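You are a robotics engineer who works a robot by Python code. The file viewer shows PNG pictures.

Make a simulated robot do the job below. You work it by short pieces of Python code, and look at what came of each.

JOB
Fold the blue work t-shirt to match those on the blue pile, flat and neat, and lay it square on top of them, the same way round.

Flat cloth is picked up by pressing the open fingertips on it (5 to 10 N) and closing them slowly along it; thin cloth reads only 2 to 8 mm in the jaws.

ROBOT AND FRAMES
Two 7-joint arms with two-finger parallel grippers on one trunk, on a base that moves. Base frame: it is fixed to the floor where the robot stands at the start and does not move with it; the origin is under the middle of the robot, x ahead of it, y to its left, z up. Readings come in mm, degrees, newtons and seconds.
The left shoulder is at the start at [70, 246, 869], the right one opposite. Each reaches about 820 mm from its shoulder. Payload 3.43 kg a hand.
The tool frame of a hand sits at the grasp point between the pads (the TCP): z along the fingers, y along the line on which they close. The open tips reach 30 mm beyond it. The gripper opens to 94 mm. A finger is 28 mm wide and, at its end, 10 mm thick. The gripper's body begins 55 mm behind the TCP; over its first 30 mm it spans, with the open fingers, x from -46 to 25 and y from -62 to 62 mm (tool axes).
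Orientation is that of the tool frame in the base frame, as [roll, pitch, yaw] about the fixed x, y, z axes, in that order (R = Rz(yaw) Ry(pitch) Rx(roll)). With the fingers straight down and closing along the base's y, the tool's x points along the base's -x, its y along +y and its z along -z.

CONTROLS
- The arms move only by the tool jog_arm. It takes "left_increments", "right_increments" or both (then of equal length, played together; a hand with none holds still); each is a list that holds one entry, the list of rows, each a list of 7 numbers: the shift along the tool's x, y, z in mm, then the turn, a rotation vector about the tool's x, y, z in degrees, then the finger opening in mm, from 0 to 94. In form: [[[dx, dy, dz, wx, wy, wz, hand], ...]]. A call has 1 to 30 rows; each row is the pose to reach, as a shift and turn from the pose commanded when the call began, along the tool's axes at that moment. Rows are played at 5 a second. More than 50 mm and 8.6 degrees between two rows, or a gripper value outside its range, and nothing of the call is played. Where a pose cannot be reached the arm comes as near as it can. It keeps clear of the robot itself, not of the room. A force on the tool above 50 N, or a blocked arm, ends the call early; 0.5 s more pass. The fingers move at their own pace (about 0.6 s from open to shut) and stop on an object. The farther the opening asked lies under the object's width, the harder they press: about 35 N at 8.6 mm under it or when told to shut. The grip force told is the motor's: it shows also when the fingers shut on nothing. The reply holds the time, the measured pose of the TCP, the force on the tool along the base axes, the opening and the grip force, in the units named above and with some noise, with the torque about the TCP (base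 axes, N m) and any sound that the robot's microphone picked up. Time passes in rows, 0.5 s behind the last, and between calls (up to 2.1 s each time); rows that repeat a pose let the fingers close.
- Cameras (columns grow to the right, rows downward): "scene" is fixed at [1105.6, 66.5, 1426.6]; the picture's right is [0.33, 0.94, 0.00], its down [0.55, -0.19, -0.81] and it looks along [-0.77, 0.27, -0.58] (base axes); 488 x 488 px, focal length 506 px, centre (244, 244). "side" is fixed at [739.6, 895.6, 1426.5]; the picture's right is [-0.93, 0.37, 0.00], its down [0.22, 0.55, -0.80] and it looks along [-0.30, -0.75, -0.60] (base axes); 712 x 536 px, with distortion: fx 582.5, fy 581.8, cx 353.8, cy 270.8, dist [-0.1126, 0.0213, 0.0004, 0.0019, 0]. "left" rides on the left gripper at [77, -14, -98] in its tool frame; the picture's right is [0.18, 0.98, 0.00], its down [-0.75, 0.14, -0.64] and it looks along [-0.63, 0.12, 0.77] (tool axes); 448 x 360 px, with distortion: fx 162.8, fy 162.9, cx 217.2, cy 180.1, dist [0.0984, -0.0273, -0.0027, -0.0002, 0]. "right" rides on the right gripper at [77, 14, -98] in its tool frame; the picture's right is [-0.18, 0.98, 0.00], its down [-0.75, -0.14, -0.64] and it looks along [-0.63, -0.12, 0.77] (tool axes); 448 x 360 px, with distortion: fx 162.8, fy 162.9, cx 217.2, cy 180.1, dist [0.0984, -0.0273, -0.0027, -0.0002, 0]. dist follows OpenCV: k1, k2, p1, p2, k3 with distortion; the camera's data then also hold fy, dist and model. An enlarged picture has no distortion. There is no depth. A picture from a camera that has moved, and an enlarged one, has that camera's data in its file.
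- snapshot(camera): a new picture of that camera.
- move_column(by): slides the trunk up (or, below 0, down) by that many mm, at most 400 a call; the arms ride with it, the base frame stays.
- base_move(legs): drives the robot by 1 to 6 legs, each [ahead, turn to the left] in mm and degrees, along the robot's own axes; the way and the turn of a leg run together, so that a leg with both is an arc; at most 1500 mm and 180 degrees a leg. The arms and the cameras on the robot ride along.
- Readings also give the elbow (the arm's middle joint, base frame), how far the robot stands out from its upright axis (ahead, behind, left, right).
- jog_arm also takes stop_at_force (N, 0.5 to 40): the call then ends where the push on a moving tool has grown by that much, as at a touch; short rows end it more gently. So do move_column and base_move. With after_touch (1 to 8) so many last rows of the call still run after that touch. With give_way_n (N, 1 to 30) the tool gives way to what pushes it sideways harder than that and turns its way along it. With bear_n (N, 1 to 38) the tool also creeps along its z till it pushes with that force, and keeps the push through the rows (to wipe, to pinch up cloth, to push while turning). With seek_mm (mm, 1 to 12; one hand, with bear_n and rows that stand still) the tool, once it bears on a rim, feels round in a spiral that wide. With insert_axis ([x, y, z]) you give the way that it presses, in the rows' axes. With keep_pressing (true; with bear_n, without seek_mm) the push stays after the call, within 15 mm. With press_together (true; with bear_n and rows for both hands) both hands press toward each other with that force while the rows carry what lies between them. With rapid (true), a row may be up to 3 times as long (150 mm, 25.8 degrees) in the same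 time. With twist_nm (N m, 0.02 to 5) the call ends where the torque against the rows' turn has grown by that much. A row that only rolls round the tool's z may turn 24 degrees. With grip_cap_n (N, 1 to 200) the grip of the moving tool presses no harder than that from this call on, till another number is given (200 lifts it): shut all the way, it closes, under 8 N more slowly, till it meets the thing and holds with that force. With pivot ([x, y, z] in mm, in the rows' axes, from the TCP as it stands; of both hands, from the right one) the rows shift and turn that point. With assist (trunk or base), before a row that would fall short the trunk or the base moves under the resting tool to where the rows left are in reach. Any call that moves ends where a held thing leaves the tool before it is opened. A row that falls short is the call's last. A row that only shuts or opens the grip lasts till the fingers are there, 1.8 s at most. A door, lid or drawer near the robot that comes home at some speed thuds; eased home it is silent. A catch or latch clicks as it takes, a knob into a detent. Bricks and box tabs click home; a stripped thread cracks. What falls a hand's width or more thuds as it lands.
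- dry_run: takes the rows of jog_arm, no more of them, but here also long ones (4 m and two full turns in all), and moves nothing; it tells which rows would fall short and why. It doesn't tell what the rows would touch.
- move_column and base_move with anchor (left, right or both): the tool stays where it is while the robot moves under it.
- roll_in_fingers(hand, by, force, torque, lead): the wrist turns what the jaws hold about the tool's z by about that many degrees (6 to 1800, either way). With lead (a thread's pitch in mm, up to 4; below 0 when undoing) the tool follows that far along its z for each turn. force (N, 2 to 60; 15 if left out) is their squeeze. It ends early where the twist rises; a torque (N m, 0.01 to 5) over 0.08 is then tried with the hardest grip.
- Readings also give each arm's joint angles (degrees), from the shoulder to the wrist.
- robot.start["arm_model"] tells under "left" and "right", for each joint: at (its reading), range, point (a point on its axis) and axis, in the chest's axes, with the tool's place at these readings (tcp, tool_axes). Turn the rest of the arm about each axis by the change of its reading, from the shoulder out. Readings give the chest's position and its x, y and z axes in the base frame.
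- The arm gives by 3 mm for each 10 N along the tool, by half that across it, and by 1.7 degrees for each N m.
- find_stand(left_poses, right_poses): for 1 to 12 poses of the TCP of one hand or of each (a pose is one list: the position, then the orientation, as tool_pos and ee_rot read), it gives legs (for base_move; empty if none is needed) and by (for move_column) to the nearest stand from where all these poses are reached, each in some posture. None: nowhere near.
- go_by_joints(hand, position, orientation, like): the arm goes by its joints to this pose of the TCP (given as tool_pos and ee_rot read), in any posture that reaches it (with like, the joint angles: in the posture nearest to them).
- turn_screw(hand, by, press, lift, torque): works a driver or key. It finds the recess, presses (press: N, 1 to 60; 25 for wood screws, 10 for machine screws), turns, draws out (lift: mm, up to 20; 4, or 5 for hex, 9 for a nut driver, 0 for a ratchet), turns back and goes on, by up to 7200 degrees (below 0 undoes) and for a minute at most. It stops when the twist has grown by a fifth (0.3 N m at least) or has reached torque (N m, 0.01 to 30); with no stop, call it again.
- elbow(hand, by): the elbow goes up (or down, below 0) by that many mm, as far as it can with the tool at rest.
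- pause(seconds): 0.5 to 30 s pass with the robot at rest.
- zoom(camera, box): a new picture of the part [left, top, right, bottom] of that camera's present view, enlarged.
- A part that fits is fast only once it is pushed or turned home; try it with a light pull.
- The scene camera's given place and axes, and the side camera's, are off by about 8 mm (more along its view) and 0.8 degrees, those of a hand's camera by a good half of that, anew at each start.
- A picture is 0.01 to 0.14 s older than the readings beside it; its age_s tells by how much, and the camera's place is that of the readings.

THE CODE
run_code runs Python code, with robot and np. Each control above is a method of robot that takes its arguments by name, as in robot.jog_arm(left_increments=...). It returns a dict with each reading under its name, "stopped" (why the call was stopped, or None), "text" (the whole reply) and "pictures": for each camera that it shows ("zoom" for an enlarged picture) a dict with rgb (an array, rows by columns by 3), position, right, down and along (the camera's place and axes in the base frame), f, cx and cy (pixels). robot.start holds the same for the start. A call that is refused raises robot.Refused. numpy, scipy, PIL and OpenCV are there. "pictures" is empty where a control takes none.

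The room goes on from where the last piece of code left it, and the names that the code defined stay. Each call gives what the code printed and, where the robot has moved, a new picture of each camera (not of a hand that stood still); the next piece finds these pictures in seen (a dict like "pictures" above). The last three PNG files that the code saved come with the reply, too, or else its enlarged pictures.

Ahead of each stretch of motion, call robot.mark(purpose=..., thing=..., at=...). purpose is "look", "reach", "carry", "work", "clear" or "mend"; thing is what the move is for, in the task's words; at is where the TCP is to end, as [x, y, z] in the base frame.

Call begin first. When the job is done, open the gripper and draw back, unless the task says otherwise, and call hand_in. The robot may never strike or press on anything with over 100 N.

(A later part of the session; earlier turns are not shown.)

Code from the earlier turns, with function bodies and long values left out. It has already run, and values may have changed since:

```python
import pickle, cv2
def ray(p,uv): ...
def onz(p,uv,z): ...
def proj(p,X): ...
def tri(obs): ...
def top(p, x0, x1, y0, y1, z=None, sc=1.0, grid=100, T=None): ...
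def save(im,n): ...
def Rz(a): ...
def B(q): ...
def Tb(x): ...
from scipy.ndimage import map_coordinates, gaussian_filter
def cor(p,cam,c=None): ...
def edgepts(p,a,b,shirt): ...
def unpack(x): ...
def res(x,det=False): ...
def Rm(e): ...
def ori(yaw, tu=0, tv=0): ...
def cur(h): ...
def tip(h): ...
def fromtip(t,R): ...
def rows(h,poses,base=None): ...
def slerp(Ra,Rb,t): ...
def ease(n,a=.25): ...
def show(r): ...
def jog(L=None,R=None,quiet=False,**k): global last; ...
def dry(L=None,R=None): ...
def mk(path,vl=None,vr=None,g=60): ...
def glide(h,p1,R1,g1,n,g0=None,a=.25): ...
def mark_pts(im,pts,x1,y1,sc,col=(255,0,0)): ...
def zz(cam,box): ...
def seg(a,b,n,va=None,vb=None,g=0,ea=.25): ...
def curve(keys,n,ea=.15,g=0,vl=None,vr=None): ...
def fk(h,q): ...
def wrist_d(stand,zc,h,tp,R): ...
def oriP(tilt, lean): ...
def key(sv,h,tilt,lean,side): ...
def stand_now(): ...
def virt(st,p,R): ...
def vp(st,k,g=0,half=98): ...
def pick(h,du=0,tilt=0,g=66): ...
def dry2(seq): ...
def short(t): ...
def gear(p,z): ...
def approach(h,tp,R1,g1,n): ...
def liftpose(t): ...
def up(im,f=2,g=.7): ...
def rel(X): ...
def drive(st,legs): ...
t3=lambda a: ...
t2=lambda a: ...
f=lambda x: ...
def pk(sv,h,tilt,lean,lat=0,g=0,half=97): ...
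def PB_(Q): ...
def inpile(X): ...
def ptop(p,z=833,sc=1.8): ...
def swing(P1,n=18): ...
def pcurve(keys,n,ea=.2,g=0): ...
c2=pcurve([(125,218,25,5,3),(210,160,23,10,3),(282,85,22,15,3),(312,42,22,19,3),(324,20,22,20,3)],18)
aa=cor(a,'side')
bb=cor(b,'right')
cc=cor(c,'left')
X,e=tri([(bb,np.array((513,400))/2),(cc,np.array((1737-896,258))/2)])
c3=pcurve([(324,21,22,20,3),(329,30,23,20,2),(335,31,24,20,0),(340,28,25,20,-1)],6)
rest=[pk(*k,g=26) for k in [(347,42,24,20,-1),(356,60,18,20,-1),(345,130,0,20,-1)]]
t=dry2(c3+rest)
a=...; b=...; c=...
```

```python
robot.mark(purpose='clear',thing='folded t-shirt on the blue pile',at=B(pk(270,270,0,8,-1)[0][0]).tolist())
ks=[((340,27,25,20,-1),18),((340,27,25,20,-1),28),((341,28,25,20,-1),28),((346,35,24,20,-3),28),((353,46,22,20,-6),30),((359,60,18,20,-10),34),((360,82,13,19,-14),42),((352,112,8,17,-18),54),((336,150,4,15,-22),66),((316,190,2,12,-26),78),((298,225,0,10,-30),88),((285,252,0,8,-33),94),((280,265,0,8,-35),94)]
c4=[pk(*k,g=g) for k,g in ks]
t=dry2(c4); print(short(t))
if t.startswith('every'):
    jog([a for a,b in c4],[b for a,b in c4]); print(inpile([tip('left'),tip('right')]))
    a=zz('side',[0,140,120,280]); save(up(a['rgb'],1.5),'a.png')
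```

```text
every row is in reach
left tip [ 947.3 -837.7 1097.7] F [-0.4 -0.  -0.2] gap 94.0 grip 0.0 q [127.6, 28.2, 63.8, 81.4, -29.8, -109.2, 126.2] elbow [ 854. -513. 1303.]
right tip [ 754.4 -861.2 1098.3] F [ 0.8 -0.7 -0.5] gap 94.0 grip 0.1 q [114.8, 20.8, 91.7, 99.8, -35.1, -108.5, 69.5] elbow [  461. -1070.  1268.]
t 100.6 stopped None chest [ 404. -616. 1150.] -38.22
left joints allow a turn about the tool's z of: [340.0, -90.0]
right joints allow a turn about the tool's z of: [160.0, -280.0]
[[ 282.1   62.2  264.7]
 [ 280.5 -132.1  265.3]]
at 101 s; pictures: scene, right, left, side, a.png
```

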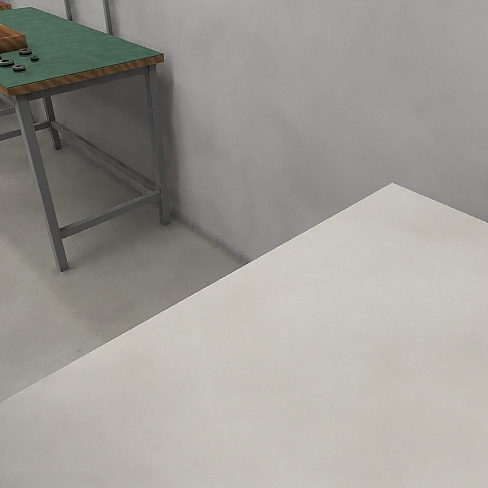

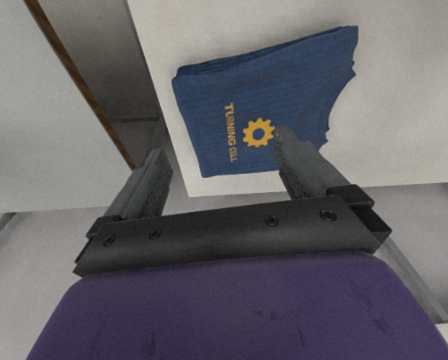

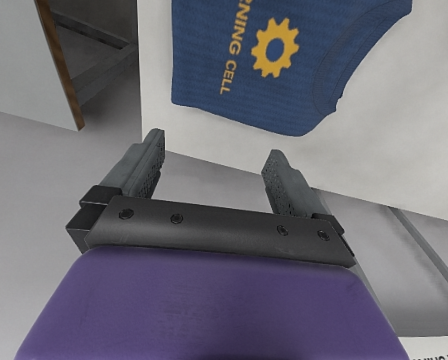

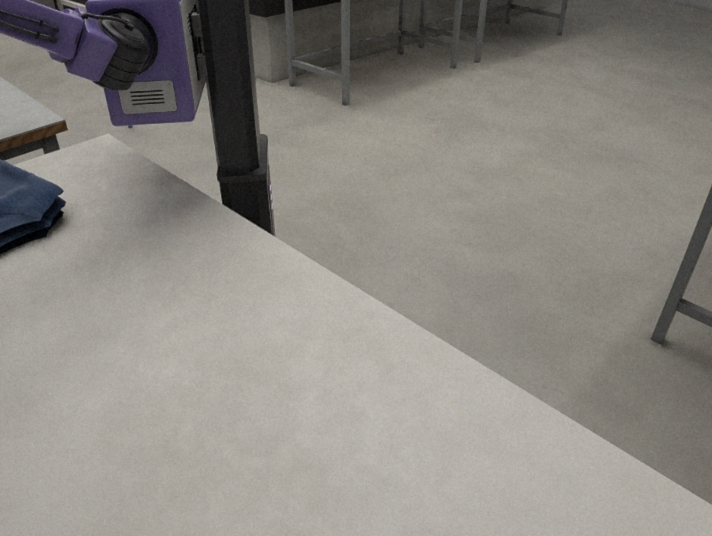

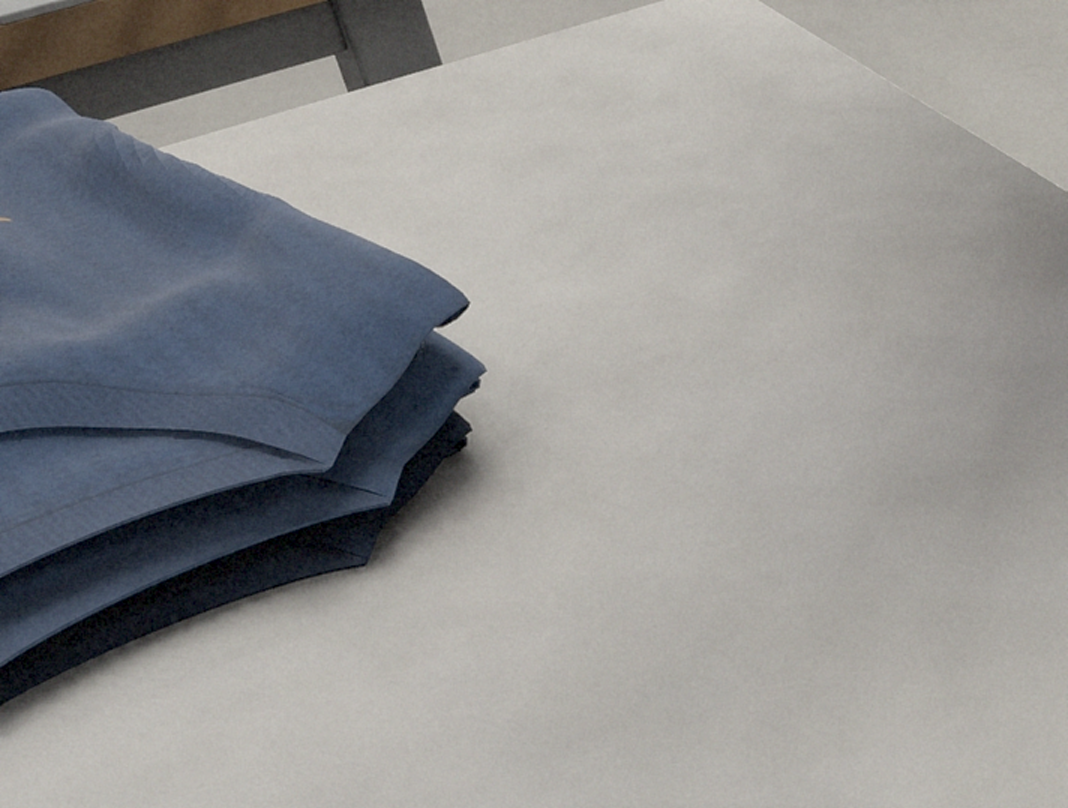

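```python
fr=zz('right',[160,15,370,185]); fl=zz('left',[160,0,420,150])
save(up(fr['rgb'],3,.8),'a.png'); save(up(fl['rgb'],3,.8),'b.png')
FR,FL=cor(fr,'right'),cor(fl,'left')
def ov(im,sc=1.8):
    pts=np.array([(-136,37),(-133,352),(-120,359),(125,359),(137,350),(140,36),(72,0),(-75,0)])
    cv2.polylines(im,[np.array([((90+s_)*sc,(200-a_)*sc) for a_,s_ in pts],np.int32)],True,(255,60,60),1); return im
save(np.hstack([ov(ptop(FR,858)),ov(ptop(FL,858))]),'ptop.png')
```

```text
at 101 s; pictures: a.png, b.png, ptop.png
```

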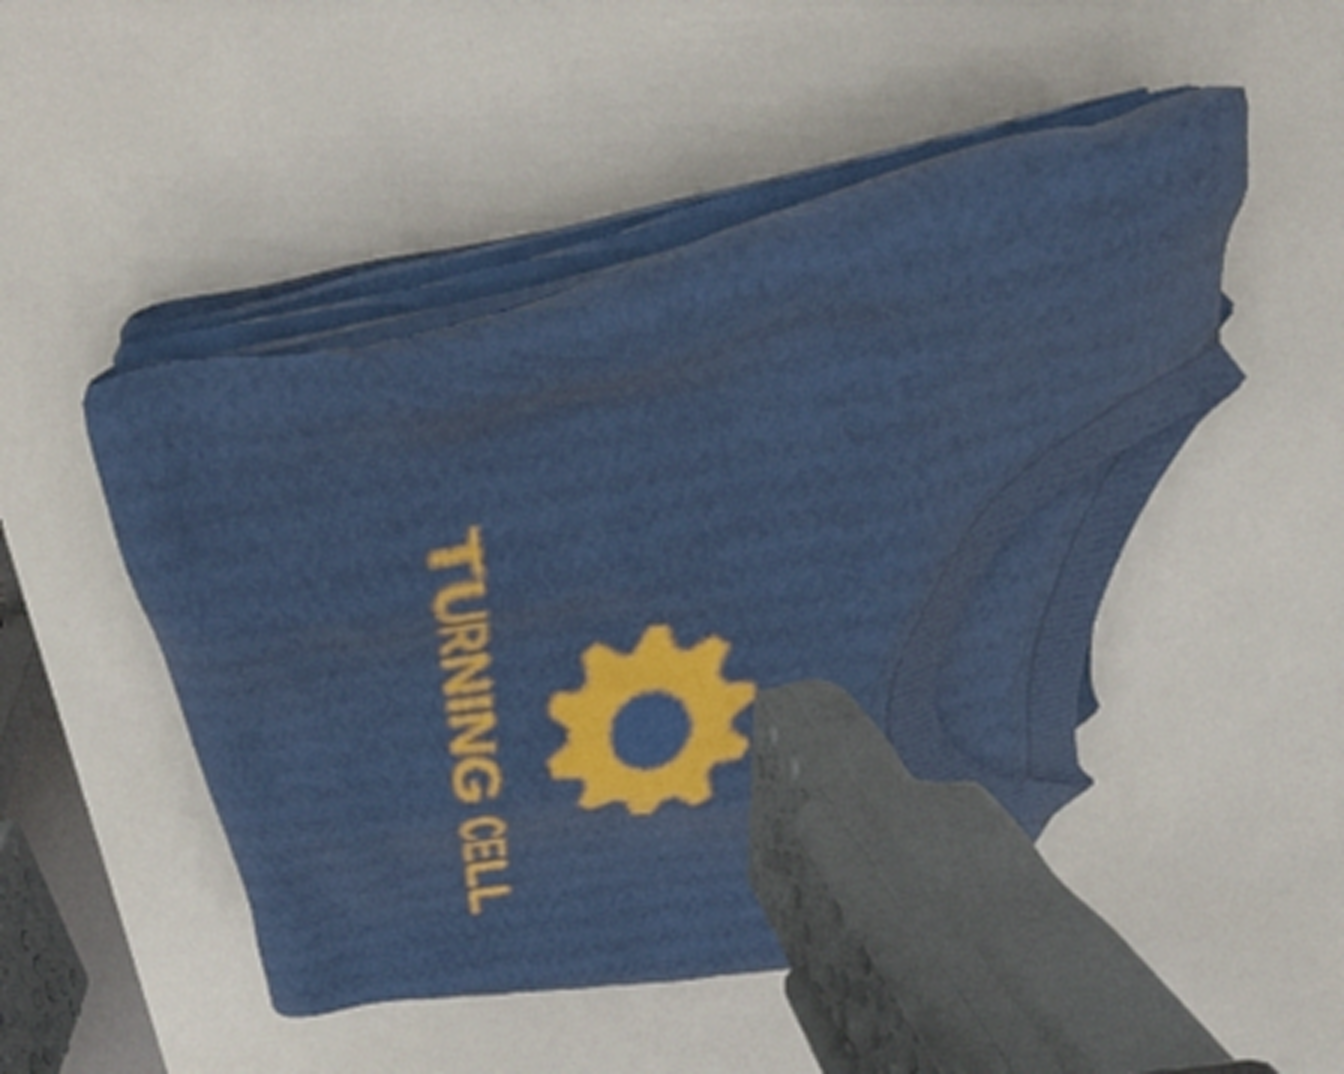

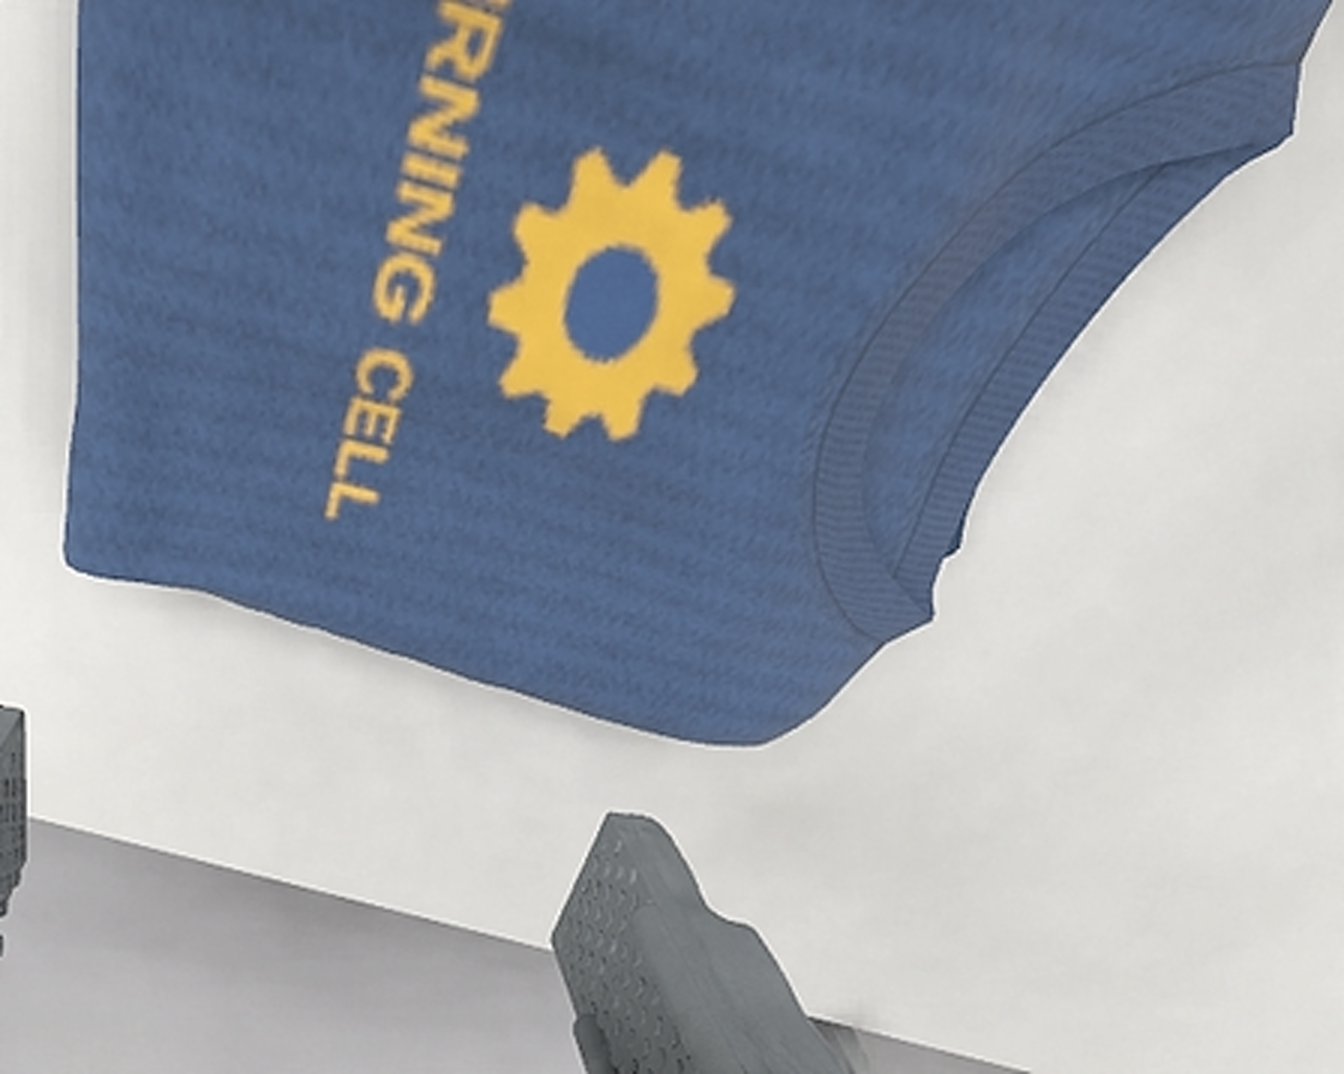

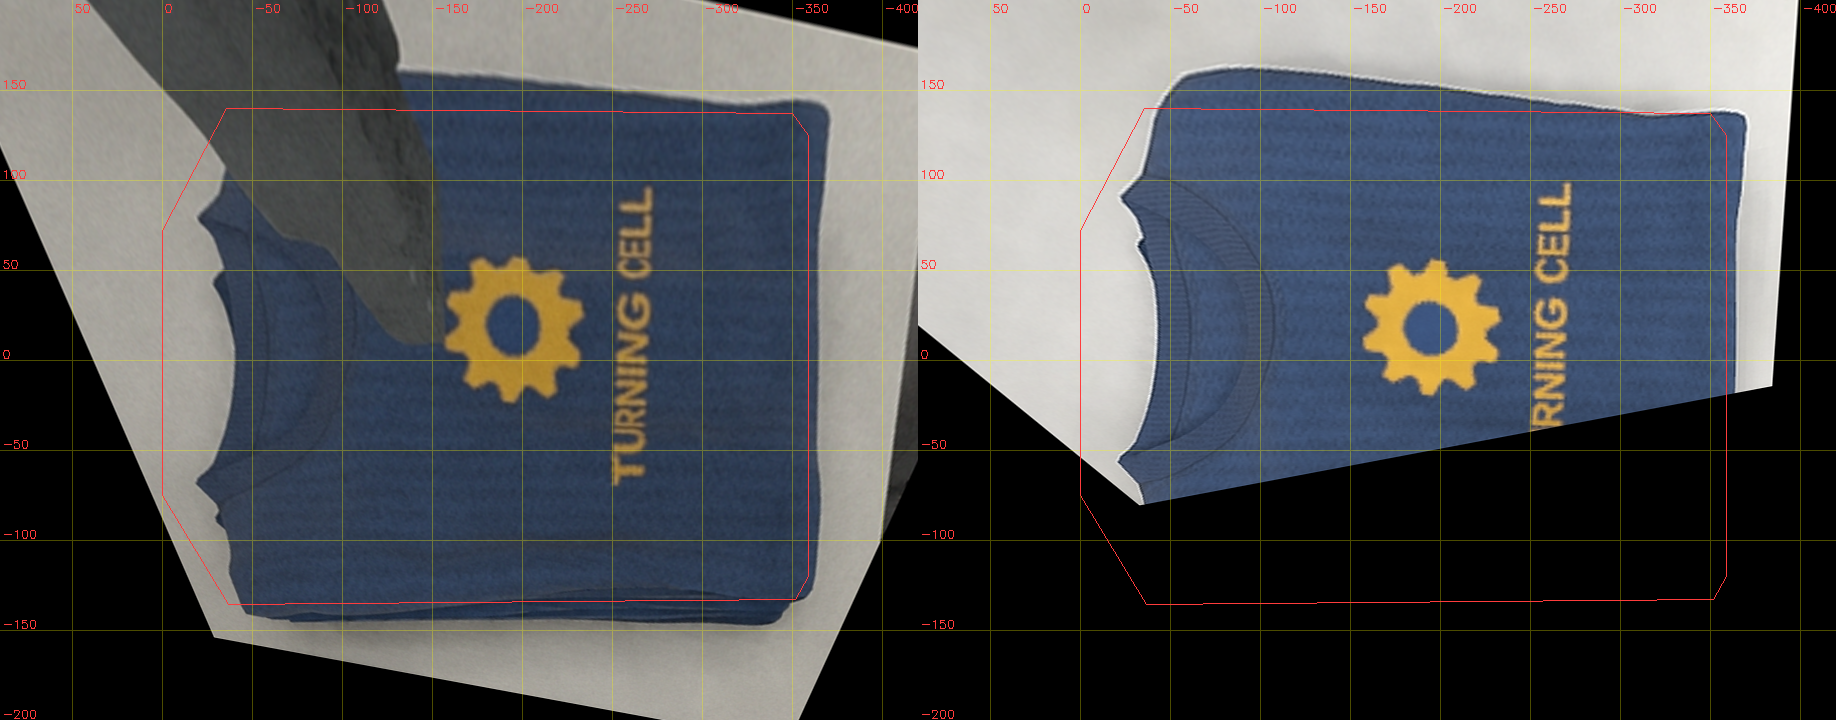

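```python
aa=cor(a,'side')
F={'gear':[(FR,(651,730)),(FL,(611,302))],'L end':[(FR,(476,912)),(FL,(331,517))],'G':[(FR,(472,783)),(FL,(404,292))],
'neck far':[(FR,(1093,783)),(FL,(932,617))],'neck near':[(FR,(1245,376)),(FL,(1292,133))],'fold far':[(FR,(280,1011)),(FL,(69,567))],'pile neck far':[(FR,(1098,707)),(FL,(958,549))]}
for k,v in F.items():
    X,e=tri([(p,np.array(uv)/3) for p,uv in v]); print(k,inpile(Tb(X))[0],np.abs(e).max())
X,e=tri([(FR,np.array((1245,89))/3),(aa,np.array((468,303))/1.5)]); print('sh near',inpile(Tb(X))[0],e)
X,e=tri([(FR,np.array((1245,376))/3),(aa,np.array((329,470))/1.5)]); print('neck near',inpile(Tb(X))[0],e)
X,e=tri([(FR,np.array((88,395))/3),(aa,np.array((42,90))/1.5)]); print('fold near',inpile(Tb(X))[0],e)
# plane sweep between the two hand cameras
zs=np.arange(835,885,2.); sc=1.5; S=[]
def hp(p,z):
    g=top(p,-200,200,-420,90,z=z,sc=sc,grid=0,T=PB_).astype(np.float32).mean(2); v=(g>3).astype(np.float32)
    return gaussian_filter(g,1.2)-gaussian_filter(g,6),v
for z in zs:
    (p1,v1),(p2,v2)=hp(FR,z),hp(FL,z); w=lambda x:gaussian_filter(x,14)
    S.append(w(p1*p2)/np.sqrt(w(p1*p1)*w(p2*p2)+1e-6))
S=np.array(S); Z=zs[S.argmax(0)]-833; Q=S.max(0)
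print('rows: across; cols: s'); ss=list(range(60,360,30)); print('     ',ss)
for a_ in range(130,-70,-25): print(a_,[int(Z[int((200-a_)*sc),int((90+s_)*sc)]) if Q[int((200-a_)*sc),int((90+s_)*sc)]>.35 else None for s_ in ss])
e1=zz('right',[165,20,275,90]); e2=zz('right',[260,15,370,95])
save(np.hstack([up(e1['rgb'],2,.6),up(e2['rgb'],2,.6)]),'b.png')
```

```text
gear [195.5  16.3  28.9] 0.2
L end [269.6 100.3  20.3] 0.0
G [262.4  25.7  30. ] 1.1
neck far [ 5.3 97.5  3.5] 0.6
neck near [  2.2 -58.1   1.3] 0.1
fold far [367.  134.9  28.6] 0.0
pile neck far [ -1.4  76.2 -19.1] 0.1
sh near [  44.3 -142.8   24.4] [array([ 3.1, -5. ]), array([-5.8,  1.4])]
neck near [  4.7 -62.7   6.1] [array([ 2. , -3.1]), array([-5.6,  0.7])]
fold near [ 356.3 -133.    27.2] [array([ 0.5, -4.9]), array([-7.2, -0.8])]
rows: across; cols: s
      [60, 90, 120, 150, 180, 210, 240, 270, 300, 330]
130 [None, None, None, 30, 32, 32, 34, 36, 36, 36]
105 [None, None, None, None, 20, 20, 20, 20, 20, 36]
80 [None, None, None, None, 42, 20, 20, 20, 20, 22]
55 [None, 16, None, 28, 30, 30, 26, 26, 24, 24]
30 [6, 16, 24, 26, 30, 30, 30, 28, 26, 24]
5 [6, None, 30, 24, 24, 22, 22, 20, 18, 20]
-20 [28, 22, 28, 22, 18, 18, 18, 18, None, None]
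-45 [12, 16, None, None, None, None, None, None, None, None]
at 101 s; pictures: b.png
```

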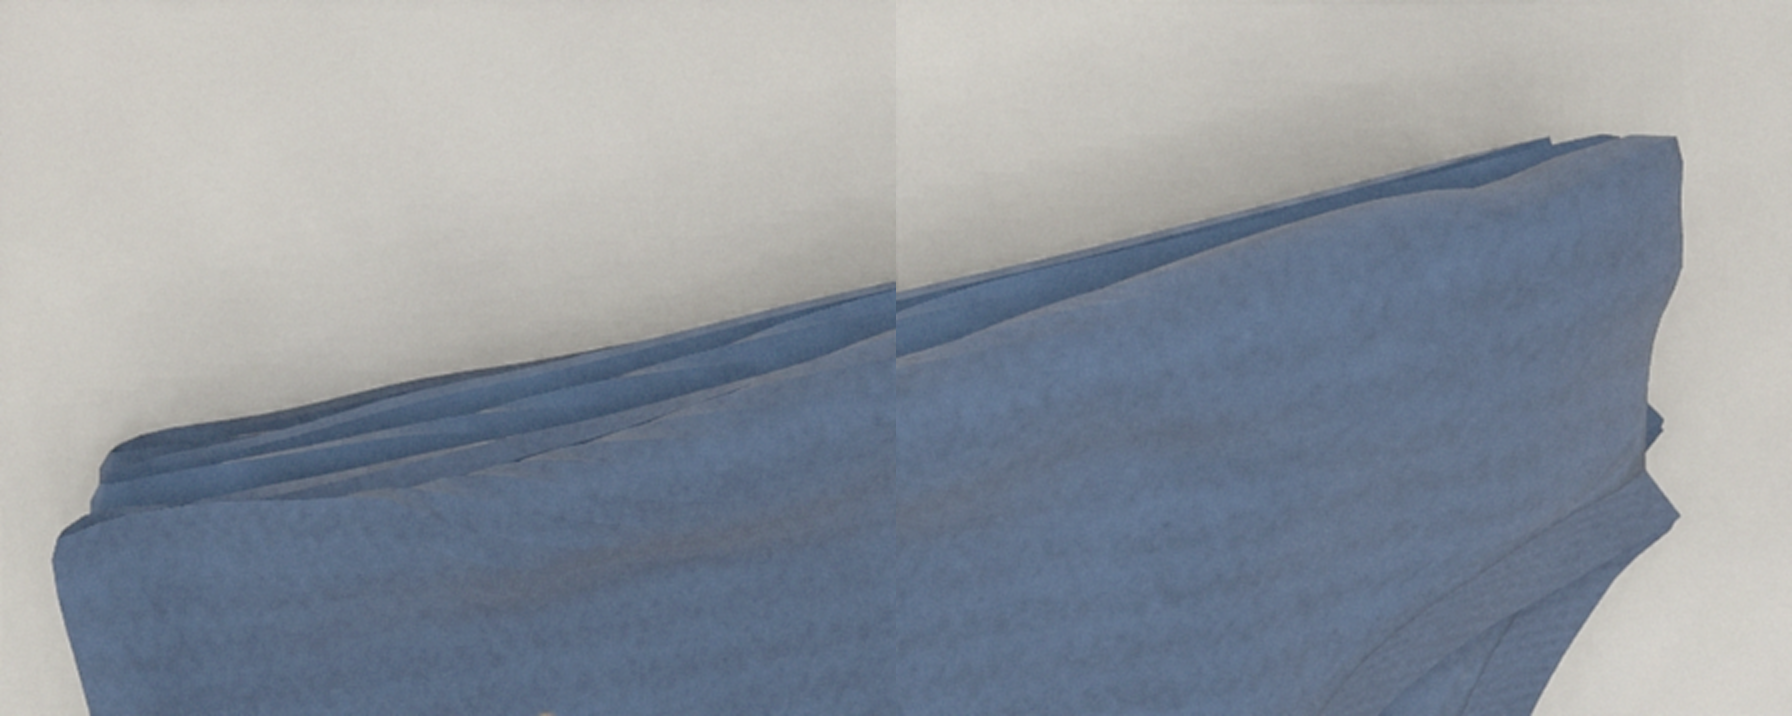

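Request:
hand_in()

```text
Handed in.
```

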